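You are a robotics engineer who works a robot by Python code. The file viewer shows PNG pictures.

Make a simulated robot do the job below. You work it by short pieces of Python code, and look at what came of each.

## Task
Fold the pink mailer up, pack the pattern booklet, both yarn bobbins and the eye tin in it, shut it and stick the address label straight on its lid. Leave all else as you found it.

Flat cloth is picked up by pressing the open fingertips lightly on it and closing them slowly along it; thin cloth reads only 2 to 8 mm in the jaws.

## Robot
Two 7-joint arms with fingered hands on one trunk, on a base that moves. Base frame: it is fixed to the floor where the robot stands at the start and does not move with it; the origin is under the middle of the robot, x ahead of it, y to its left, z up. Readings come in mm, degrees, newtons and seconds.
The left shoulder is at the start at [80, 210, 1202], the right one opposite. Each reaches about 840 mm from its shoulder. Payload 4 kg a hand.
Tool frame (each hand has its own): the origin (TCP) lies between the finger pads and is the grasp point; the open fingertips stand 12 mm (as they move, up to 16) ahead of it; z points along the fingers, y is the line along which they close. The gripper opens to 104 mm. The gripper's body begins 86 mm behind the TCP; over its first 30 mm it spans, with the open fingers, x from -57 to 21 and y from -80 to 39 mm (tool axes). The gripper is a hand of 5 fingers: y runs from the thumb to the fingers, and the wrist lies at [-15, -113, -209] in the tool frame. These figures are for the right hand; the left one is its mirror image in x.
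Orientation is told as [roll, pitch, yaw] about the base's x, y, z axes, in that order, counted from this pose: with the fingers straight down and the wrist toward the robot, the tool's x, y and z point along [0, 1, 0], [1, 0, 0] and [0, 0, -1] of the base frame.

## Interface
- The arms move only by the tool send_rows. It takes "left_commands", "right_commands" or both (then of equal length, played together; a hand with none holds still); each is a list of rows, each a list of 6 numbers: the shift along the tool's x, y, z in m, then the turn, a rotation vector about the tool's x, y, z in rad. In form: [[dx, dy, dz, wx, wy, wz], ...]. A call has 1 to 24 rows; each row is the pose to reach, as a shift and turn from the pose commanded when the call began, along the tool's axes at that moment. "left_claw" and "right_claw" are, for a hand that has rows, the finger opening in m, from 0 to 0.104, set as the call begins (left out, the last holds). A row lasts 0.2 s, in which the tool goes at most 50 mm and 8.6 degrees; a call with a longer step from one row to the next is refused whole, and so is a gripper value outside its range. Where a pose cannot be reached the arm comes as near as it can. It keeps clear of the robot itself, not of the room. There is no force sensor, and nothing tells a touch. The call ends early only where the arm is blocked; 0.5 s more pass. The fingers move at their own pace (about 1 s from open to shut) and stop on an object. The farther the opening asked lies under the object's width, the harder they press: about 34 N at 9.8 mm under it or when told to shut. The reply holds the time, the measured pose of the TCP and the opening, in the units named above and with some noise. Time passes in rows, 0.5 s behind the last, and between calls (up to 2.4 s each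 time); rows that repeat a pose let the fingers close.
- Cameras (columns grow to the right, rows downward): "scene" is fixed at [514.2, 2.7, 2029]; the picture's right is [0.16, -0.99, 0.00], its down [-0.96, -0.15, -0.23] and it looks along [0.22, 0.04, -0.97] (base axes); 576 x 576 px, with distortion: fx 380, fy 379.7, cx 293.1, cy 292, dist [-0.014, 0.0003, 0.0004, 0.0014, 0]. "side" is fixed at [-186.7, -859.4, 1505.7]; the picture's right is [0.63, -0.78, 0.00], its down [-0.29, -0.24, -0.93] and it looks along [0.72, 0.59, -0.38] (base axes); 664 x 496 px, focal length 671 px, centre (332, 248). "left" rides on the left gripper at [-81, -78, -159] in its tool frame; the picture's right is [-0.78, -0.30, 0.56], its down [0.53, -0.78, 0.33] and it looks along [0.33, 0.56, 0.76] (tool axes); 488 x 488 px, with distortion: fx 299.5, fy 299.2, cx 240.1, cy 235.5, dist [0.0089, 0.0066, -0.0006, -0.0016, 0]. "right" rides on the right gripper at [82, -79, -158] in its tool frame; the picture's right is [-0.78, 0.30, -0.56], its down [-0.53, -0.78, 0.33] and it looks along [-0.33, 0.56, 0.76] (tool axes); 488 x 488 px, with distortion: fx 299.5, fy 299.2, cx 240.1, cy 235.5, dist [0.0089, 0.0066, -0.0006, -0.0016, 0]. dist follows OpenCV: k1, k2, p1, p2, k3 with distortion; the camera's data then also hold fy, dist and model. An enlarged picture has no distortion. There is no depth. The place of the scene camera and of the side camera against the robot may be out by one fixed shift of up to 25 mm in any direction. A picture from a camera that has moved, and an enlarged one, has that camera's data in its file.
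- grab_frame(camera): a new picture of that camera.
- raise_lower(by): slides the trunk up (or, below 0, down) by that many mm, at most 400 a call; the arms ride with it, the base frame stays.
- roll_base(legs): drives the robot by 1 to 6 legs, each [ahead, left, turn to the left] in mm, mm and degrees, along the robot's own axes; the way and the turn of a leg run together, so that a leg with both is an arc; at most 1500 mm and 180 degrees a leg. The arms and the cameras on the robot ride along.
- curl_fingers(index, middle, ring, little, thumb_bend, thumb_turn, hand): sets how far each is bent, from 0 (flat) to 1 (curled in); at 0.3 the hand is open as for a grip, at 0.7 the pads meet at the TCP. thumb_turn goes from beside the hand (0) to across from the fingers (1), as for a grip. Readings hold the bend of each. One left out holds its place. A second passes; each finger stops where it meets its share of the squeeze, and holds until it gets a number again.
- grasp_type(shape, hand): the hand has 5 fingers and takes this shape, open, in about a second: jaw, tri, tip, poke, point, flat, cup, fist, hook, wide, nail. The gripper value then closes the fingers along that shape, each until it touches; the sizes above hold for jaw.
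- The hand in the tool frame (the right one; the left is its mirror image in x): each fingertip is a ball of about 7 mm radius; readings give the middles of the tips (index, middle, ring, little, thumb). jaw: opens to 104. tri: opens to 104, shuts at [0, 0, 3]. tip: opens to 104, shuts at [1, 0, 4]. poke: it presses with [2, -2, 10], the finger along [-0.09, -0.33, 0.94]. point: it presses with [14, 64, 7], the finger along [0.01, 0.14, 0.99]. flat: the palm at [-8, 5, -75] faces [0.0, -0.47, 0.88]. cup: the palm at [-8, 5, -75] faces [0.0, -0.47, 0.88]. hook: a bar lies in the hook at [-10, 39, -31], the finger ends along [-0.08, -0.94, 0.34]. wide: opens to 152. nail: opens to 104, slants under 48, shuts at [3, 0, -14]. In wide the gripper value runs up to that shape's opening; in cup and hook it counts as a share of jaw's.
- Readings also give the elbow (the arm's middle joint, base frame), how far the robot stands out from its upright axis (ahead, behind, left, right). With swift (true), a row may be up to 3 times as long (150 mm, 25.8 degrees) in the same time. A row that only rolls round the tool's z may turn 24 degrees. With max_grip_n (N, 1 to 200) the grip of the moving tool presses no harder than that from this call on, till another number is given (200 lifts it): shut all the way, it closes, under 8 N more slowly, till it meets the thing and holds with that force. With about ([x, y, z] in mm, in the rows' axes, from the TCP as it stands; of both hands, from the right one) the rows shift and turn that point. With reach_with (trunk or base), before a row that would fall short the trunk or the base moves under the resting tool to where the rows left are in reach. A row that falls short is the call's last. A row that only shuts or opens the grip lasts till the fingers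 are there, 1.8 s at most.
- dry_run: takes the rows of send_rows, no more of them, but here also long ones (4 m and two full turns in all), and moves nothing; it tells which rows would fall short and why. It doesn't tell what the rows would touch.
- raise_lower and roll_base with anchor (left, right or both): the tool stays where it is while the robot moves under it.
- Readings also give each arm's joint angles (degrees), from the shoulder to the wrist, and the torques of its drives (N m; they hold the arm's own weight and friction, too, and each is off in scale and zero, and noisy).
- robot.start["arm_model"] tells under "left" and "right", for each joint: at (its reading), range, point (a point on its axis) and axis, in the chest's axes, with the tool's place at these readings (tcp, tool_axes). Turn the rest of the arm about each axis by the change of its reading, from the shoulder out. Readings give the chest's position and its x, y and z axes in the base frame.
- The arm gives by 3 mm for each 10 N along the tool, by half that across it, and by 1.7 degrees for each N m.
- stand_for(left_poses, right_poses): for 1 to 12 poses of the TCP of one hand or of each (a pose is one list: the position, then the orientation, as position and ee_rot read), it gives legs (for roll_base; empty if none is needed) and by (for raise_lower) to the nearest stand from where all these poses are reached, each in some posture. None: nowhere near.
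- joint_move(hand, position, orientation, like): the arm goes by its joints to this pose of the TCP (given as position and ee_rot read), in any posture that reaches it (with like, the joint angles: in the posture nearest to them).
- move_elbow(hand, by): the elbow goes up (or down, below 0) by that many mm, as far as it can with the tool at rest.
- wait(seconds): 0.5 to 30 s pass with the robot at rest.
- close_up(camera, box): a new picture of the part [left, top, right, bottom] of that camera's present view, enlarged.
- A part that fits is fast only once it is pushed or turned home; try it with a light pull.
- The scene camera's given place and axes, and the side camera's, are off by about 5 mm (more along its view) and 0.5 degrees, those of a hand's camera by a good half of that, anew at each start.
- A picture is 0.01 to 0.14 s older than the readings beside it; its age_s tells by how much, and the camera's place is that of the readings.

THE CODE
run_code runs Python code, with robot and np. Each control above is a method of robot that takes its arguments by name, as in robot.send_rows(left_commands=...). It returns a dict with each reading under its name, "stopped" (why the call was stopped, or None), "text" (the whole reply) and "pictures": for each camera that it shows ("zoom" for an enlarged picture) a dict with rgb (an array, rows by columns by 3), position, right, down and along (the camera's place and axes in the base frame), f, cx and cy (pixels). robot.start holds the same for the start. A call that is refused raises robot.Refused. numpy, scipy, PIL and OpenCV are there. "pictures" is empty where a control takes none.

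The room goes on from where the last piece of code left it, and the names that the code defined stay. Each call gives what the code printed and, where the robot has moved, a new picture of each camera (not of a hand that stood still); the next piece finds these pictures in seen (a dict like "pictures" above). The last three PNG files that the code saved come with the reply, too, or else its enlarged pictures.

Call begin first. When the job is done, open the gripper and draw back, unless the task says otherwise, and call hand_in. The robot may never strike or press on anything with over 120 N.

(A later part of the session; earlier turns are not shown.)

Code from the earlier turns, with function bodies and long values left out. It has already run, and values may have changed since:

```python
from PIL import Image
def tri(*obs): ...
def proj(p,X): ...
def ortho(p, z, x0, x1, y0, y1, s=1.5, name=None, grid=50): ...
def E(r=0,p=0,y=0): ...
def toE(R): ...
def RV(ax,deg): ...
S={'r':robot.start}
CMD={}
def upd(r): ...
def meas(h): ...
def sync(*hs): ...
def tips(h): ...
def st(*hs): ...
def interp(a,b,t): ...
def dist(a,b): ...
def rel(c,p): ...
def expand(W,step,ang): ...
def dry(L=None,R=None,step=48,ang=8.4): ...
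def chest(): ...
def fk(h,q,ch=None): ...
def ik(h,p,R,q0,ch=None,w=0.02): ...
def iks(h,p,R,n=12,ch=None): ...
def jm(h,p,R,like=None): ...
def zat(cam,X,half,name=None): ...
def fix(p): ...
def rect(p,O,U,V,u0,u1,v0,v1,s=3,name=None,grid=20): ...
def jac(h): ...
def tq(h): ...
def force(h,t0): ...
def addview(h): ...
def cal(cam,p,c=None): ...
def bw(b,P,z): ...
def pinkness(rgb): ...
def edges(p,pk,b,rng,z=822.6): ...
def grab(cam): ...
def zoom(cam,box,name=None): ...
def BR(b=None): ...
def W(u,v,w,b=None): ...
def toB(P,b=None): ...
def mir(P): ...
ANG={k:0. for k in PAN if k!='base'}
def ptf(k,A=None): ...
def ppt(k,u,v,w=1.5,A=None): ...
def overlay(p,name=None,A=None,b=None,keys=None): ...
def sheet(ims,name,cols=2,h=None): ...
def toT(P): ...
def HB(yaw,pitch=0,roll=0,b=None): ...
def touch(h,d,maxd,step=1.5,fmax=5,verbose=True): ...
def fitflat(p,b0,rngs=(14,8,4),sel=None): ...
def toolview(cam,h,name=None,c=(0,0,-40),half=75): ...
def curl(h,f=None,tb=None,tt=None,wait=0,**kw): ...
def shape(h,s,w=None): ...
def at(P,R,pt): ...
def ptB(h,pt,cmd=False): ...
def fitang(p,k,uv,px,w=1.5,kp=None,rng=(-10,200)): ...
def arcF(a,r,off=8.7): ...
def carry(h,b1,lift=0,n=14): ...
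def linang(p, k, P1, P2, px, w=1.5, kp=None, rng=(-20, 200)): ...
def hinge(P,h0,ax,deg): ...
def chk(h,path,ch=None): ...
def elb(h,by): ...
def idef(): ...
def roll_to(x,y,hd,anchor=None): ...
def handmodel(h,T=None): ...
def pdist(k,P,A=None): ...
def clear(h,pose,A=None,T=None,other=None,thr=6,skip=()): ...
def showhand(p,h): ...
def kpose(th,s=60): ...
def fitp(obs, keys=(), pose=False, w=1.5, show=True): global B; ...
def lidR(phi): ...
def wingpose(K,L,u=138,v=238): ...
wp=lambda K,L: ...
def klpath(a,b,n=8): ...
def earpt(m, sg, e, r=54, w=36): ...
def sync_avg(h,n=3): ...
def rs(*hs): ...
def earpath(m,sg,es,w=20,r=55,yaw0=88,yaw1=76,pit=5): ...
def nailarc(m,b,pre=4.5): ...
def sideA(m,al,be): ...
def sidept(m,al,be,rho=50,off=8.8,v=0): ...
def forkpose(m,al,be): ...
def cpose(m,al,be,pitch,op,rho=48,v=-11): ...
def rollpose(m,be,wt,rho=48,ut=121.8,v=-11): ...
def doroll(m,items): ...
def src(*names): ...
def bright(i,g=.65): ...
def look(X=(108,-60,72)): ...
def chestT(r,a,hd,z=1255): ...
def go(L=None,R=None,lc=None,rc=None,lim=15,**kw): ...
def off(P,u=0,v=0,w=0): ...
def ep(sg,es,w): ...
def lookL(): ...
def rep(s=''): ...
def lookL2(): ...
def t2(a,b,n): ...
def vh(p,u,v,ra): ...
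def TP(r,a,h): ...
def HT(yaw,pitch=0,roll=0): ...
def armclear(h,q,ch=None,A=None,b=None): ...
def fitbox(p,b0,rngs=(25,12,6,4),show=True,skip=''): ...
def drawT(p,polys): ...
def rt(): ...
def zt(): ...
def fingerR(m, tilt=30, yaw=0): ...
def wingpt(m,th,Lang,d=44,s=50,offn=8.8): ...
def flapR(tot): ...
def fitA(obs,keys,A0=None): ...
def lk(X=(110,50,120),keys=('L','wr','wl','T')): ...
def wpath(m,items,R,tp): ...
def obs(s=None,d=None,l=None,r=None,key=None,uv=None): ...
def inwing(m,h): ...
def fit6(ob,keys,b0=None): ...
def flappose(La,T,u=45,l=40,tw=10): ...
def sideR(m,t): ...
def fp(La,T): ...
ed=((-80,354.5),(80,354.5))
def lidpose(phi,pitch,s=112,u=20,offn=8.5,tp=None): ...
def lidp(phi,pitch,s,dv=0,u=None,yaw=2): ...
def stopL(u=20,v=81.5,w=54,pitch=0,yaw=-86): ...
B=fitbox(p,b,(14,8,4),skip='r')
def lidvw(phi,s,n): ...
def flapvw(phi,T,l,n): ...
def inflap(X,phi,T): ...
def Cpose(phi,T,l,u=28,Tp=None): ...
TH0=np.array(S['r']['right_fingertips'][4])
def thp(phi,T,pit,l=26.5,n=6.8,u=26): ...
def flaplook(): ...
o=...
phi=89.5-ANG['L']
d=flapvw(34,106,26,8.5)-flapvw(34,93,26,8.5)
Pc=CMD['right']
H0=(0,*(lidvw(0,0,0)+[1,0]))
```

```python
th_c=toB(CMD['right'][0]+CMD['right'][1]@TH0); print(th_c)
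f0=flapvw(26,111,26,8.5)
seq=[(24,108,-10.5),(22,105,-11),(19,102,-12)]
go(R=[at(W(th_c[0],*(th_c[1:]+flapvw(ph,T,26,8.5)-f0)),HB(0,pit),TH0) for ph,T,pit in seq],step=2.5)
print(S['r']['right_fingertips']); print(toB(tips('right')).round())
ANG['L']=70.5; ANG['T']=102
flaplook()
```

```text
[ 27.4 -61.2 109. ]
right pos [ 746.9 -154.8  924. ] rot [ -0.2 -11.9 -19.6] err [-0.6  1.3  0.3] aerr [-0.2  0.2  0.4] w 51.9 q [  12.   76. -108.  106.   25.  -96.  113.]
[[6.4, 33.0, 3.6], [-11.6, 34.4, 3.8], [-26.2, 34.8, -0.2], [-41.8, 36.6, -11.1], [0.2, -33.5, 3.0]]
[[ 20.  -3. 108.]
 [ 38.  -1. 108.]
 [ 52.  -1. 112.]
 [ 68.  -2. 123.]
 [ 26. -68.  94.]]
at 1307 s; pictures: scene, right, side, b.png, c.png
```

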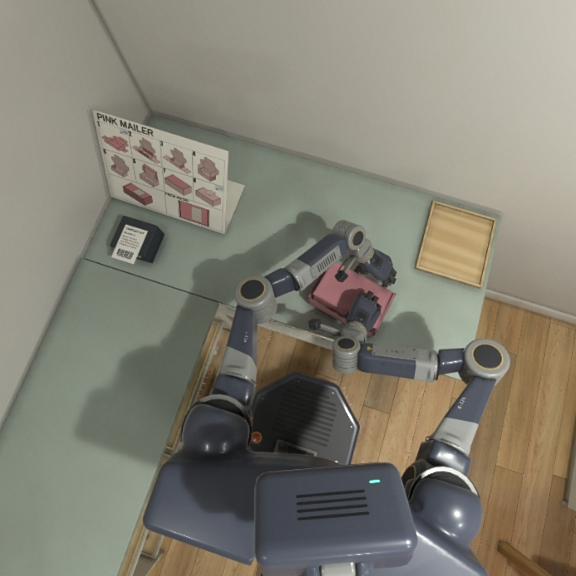

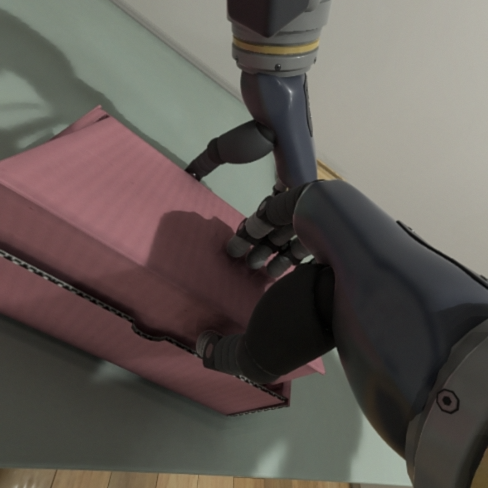

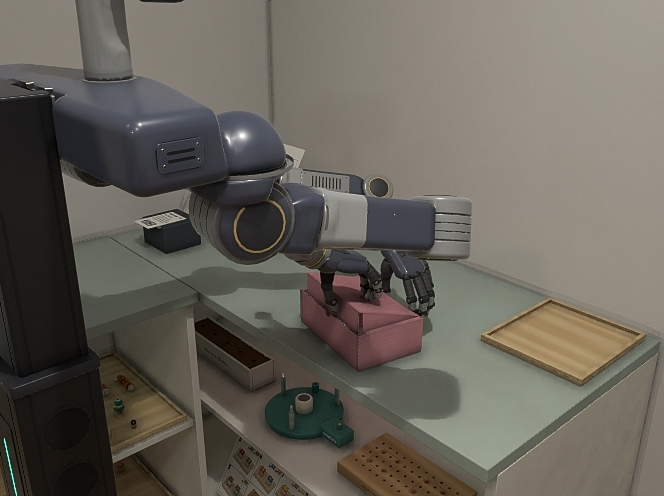

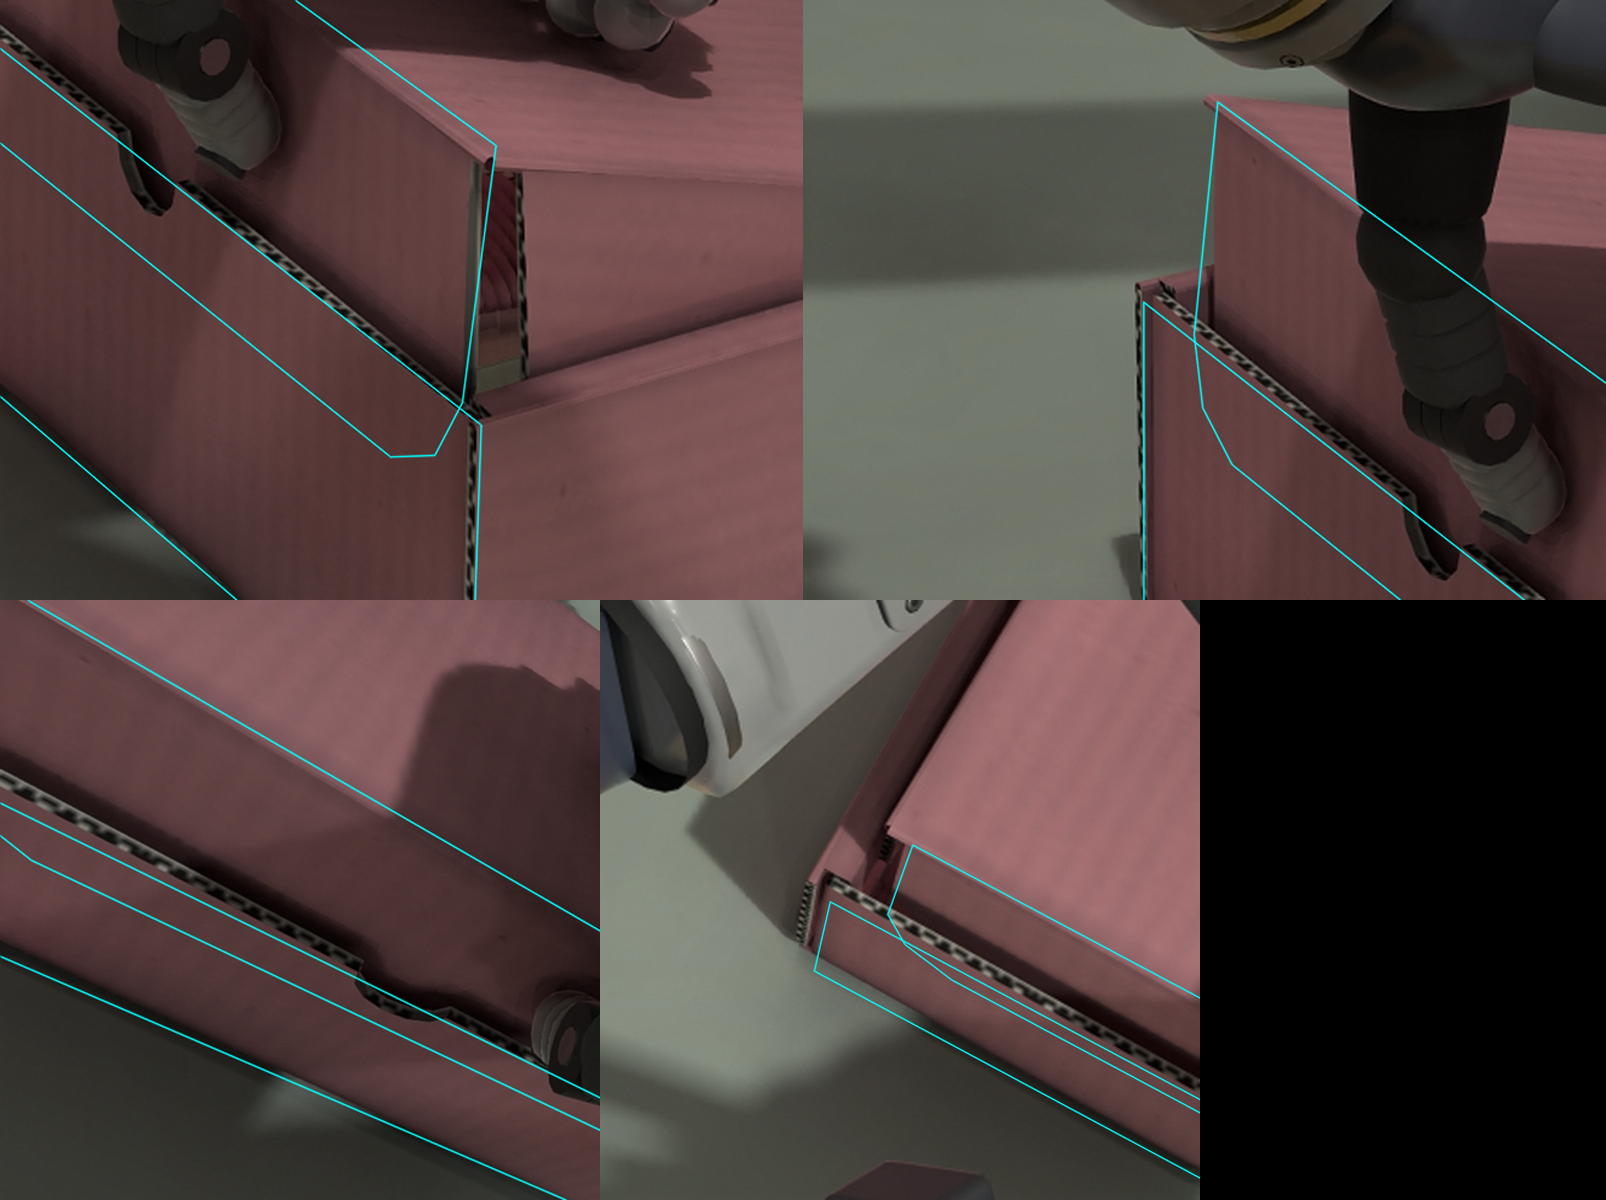

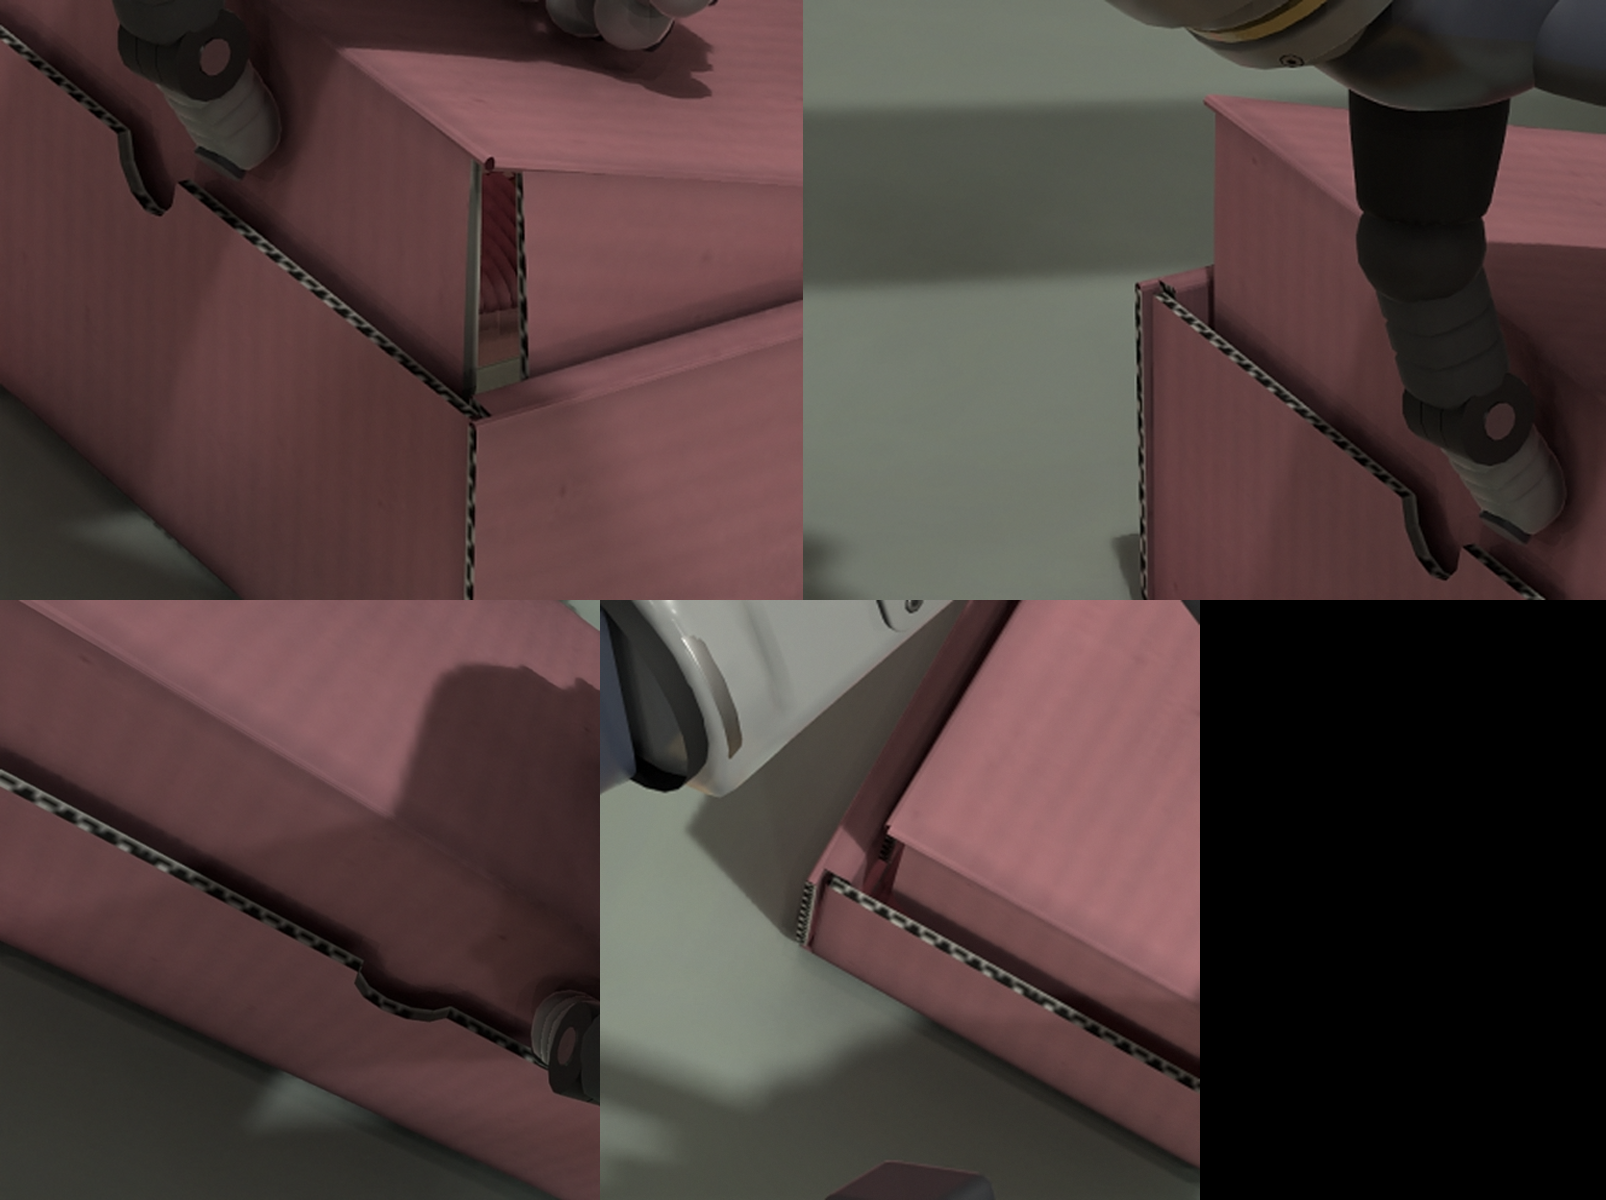

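```python
go(R=off(CMD['right'],v=-8,w=-1.5),rc=84,step=2,hold=1)
Tn=np.array(S['r']['right_fingertips']); print(Tn,toB(tips('right')).round())
FT2=np.array([-2.5,49,4.]); fc=toB(CMD['right'][0]+CMD['right'][1]@FT2); print(fc)
go(R=[at(W(fc[0],v_,w_),HB(0,pit),FT2) for v_,w_,pit in [(fc[1]-3,fc[2]-5,-6),(fc[1]-5,fc[2]-10,-1),(fc[1]-6,89,3)]],step=3,ang=3)
print(S['r']['right_fingertips']); print(toB(tips('right')).round())
ANG['L']=84; ANG['T']=92
lk((0,-10,70),('F',))
```

```text
right pos [ 741.3 -155.1  922.5] rot [ -0.2 -11.9 -19.8] err [ 1.3 -1.8  0.3] aerr [-0.1  0.2  0.2] w 85.2 q [  11.   75. -109.  106.   25.  -97.  114.]
[[  5.3  48.7   3.8]
 [-10.7  48.2   3.6]
 [-27.   49.   -0.1]
 [-42.7  50.2 -14.9]
 [  0.1 -50.8   2.4]] [[ 23.   8. 109.]
 [ 39.   7. 109.]
 [ 55.   7. 113.]
 [ 71.   6. 128.]
 [ 29. -90.  90.]]
[ 29.7   6.2 108.8]
right pos [ 734.2 -152.9  917.5] rot [  0.1   2.4 -20.1] err [-0.2 -1.6  2.2] aerr [-0.1 -0.6 -0. ] w 85.3 q [  15.   75. -101.  103.   39.  -91.  103.]
[[5.3, 48.7, 3.8], [-10.7, 49.6, 4.4], [-27.6, 50.6, 0.3], [-42.7, 50.2, -14.9], [0.1, -50.8, 2.4]]
[[ 23.   0.  92.]
 [ 39.   1.  91.]
 [ 56.   2.  95.]
 [ 72.   3. 111.]
 [ 29. -99.  98.]]
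at 1310 s; pictures: scene, right, left, side, a.png
```

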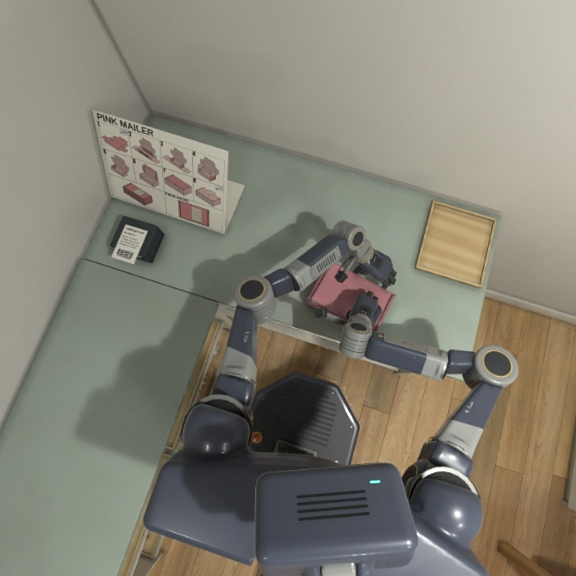

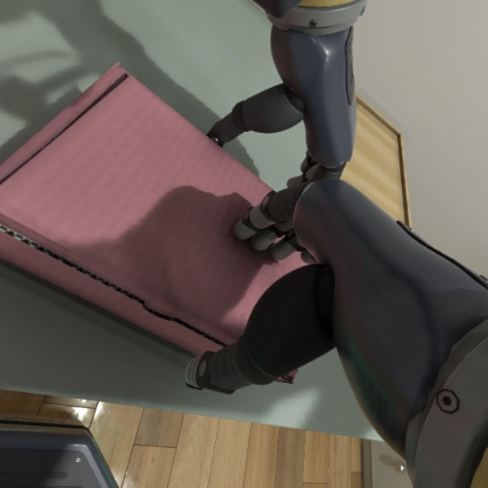

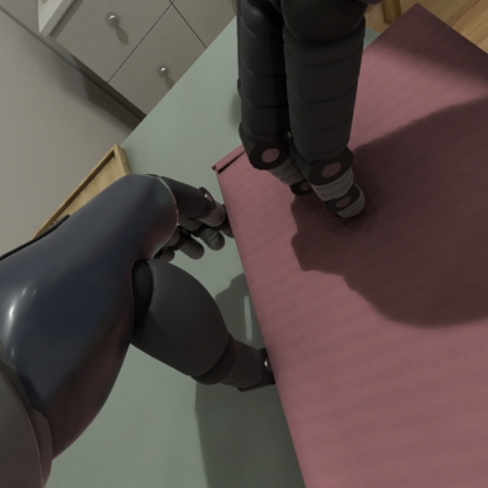

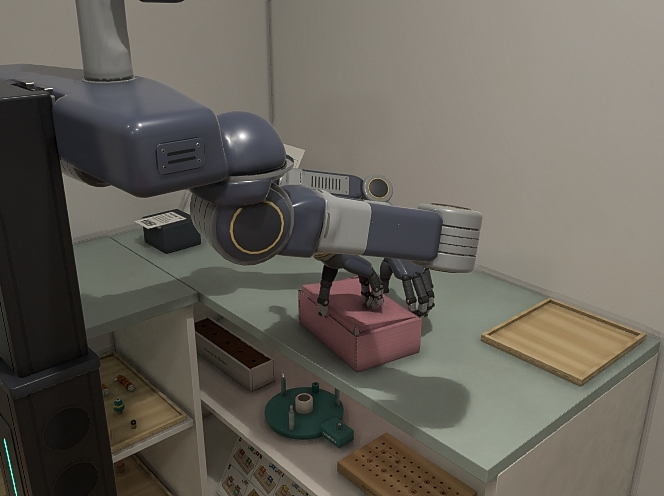

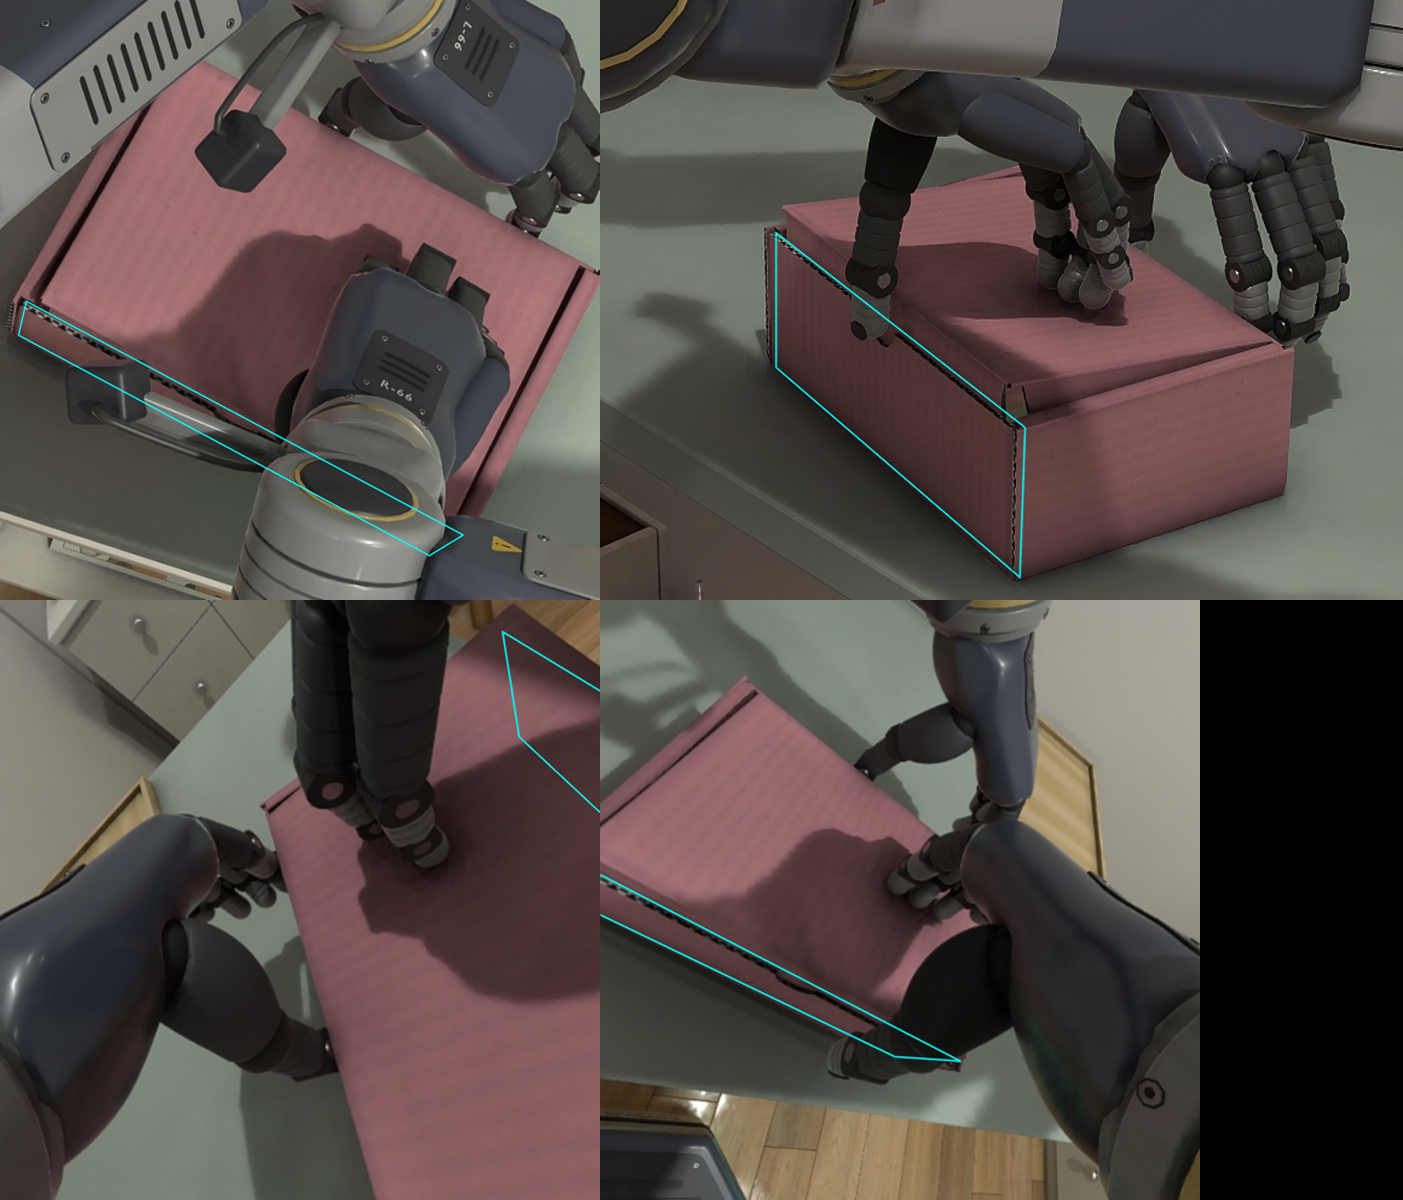

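```python
t0=tq('right'); P0=CMD['right']
for d in (2,4,6,8,10,12,14):
    go(R=off(P0,w=-d),step=2,quiet=True); f=force('right',t0); print(d,f,toB(tips('right'))[:2,1:].round(1).tolist())
    if f[2]>9: break
lk((0,-10,70),('F',))
sheet([zat('side',W(100,-50,75),30)['rgb'],zat('side',W(-100,-50,75),30)['rgb']],'b.png',2,500)
```

```text
2 [ 0.6  0.3 -1.5] [[1.6, 90.2], [1.8, 89.9]]
4 [ 0.   1.1 -0.1] [[1.8, 88.8], [1.9, 88.5]]
6 [-0.3  0.4 -1.1] [[1.2, 86.3], [1.4, 86.0]]
8 [-0.6  1.3 -1.6] [[0.9, 83.3], [0.3, 83.0]]
10 [-0.8  0.8  0.9] [[1.0, 82.5], [0.4, 82.2]]
12 [-1.2  0.1  1.4] [[1.6, 81.9], [1.3, 83.2]]
14 [-1.4  0.5  5.4] [[1.9, 82.1], [0.8, 82.1]]
at 1314 s; pictures: scene, right, side, a.png, b.png
```

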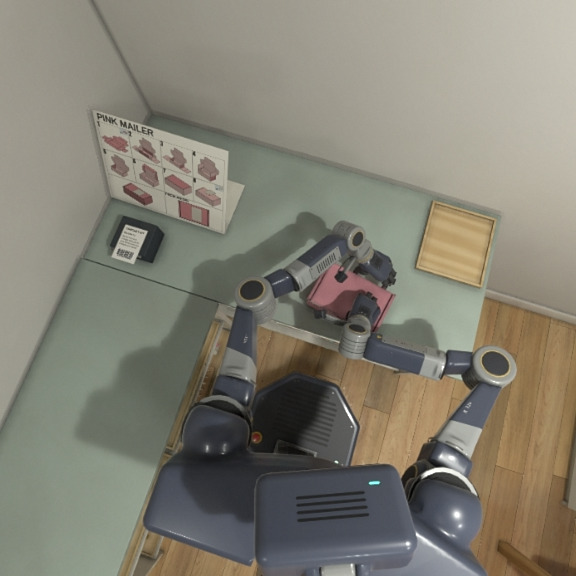

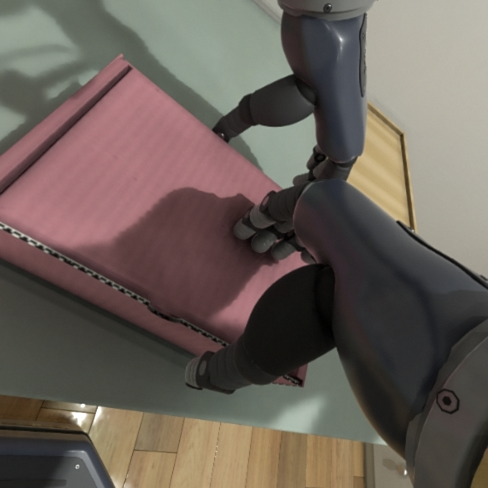

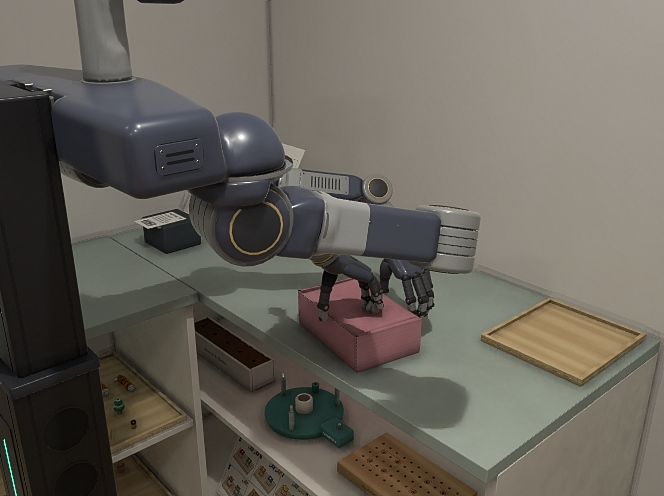

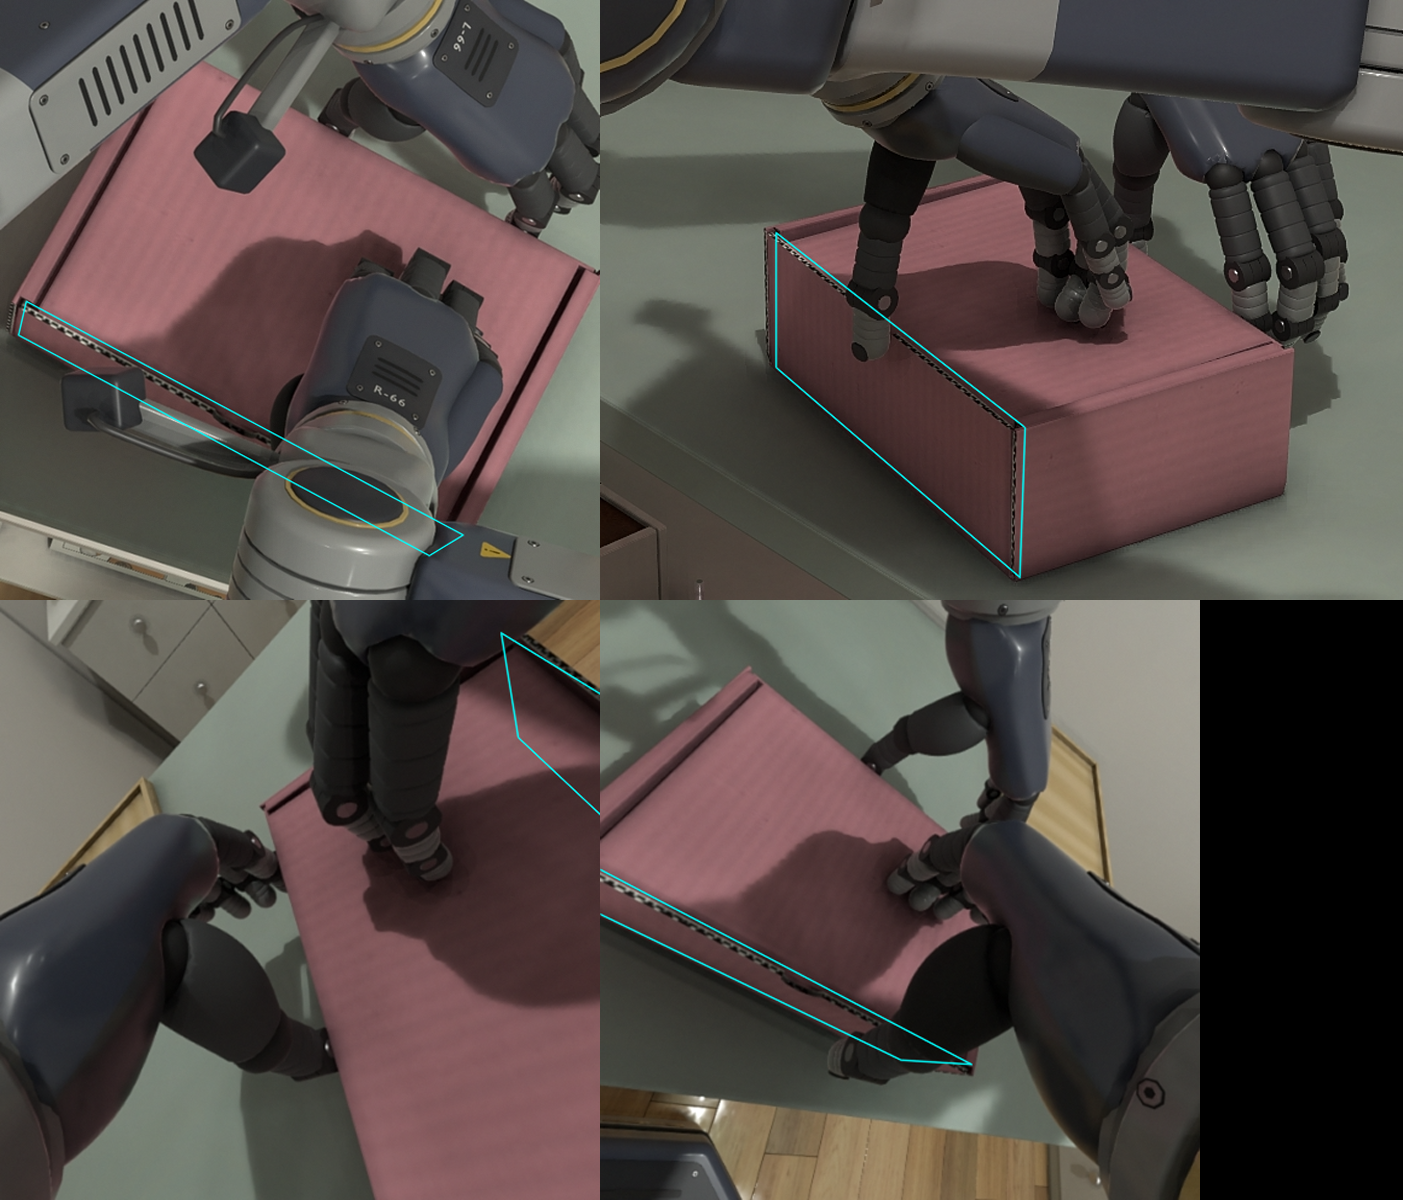

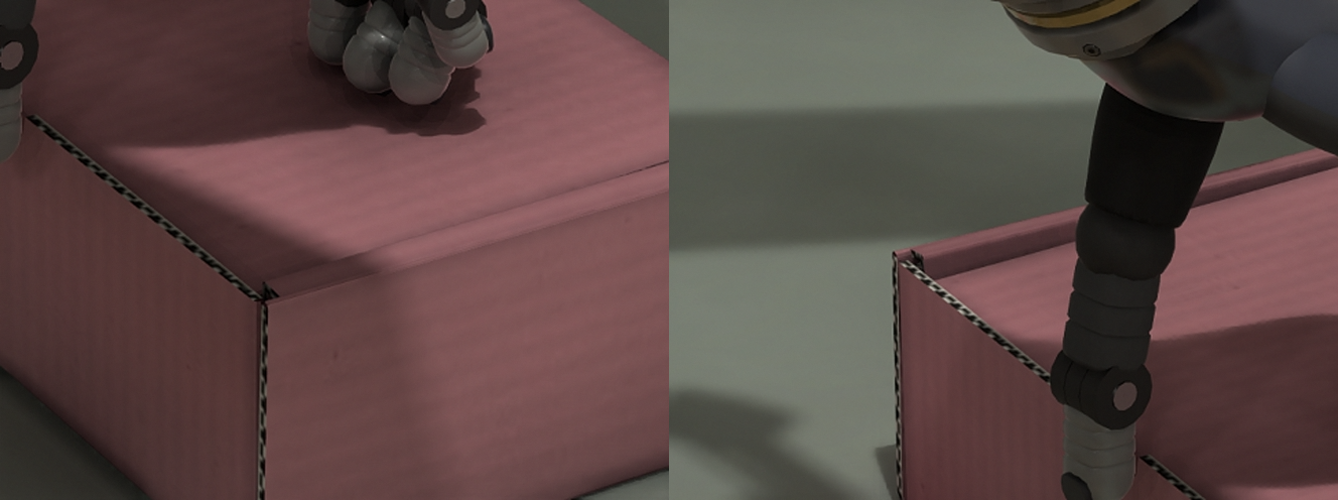

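```python
go(R=off(CMD['right'],w=22),step=2.5)
upd(robot.wait(seconds=1.5))
a1=[zat('side',W(100,-50,75),30)['rgb'],zat('side',W(-100,-50,75),30)['rgb']]
upd(robot.wait(seconds=5))
a2=[zat('side',W(100,-50,75),30)['rgb'],zat('side',W(-100,-50,75),30)['rgb']]
sheet(a1+a2,'b.png',2,500)
```

```text
right pos [ 734.6 -150.4  924.6] rot [  0.1   3.  -20.1] err [0.2 0.9 1.3] aerr [ 0.1 -0.  -0. ] w 85.6 q [  15.   76. -100.  103.   40.  -91.  103.]
at 1323 s; pictures: scene, right, side, b.png
```

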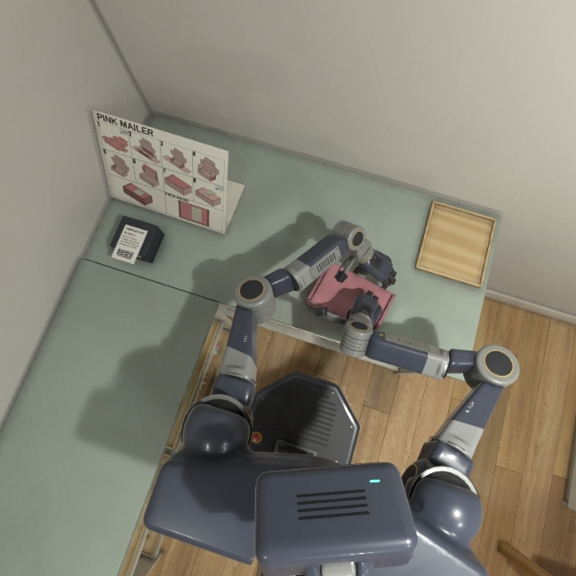

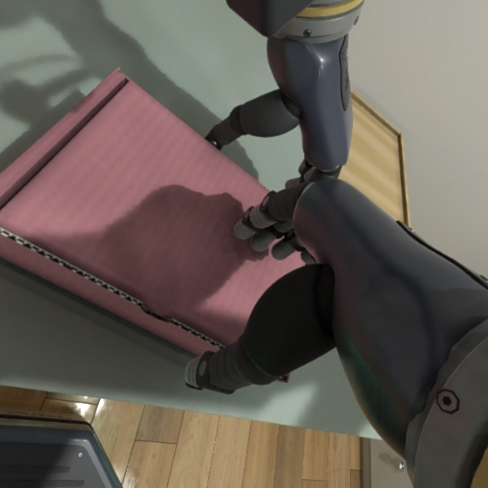

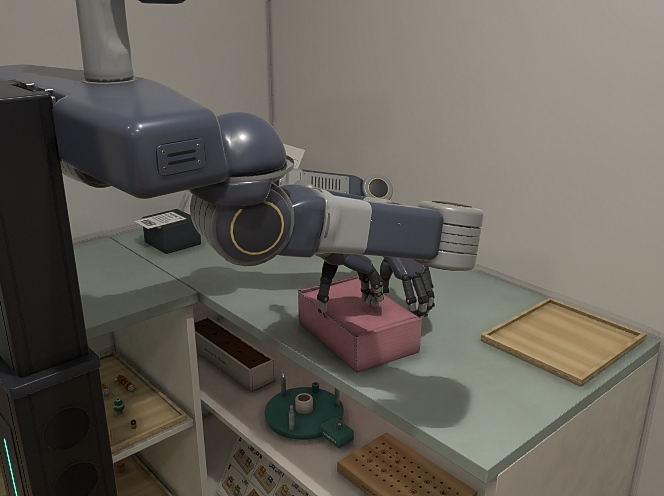

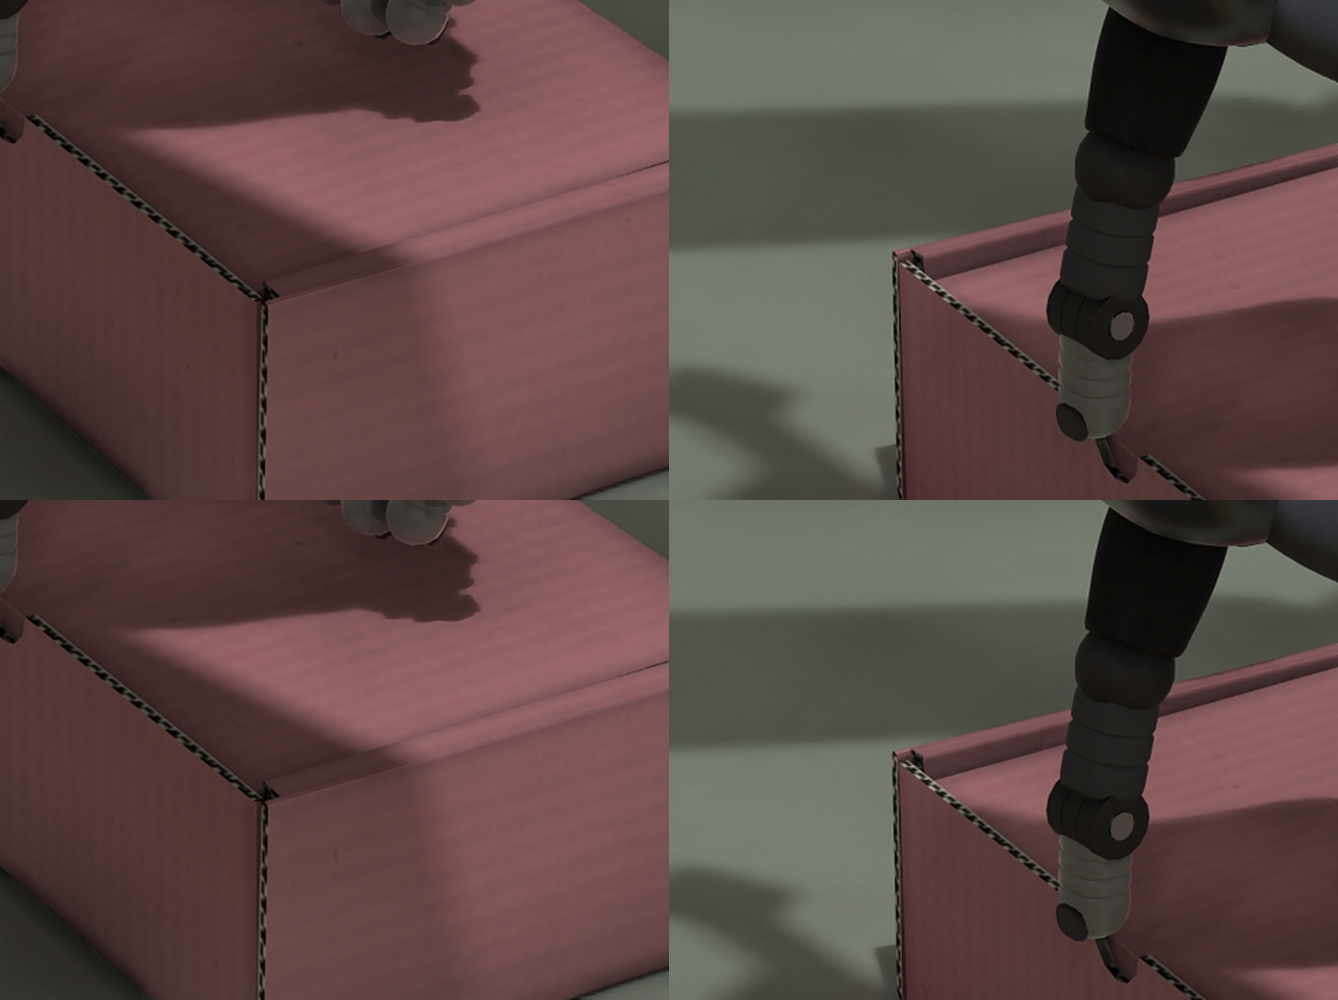

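```python
go(R=[off(CMD['right'],w=40),(W(260,-60,220),HB(10,-10))],step=25)
go(L=[stopL(22,98,54),stopL(0,98,110),stopL(-150,70,140,yaw=-75),(W(-260,-40,190),HB(-30,-20))],step=25)
p=zat('scene',W(0,0,60),50); B=fitbox(p,B,(12,8,4))
pl=zat('scene',[870,590,890],38); pd=zat('side',[870,590,880],45)
sheet([p['rgb'],zat('side',W(0,0,50),80)['rgb'],pl['rgb'],pd['rgb']],'a.png',2,600)
pc=zoom('scene',[120,170,230,240]); Image.fromarray(pc['rgb']).save('b.png')
```

```text
right pos [ 643.3 -367.  1040.9] rot [ -0.1 -10.1 -10.1] err [-0.4 -1.   1.2] aerr [-0.1 -0.1 -0. ] w 85.6 q [ 85.  93. -94. 141.  44. -64.  71.]
left pos [ 842.6  115.9 1008.9] rot [  0.  -20.1 -50. ] err [ 1.7  0.4 -0.8] aerr [-0.1 -0.1  0.1] w 80.1 q [ 81.  63. -80.  98.  95. -53. -37.]
fitbox [ 788.3 -141.3  -20.6] T [399. 129.] 50 0.08
at 1331 s; pictures: scene, right, left, side, a.png, b.png
```

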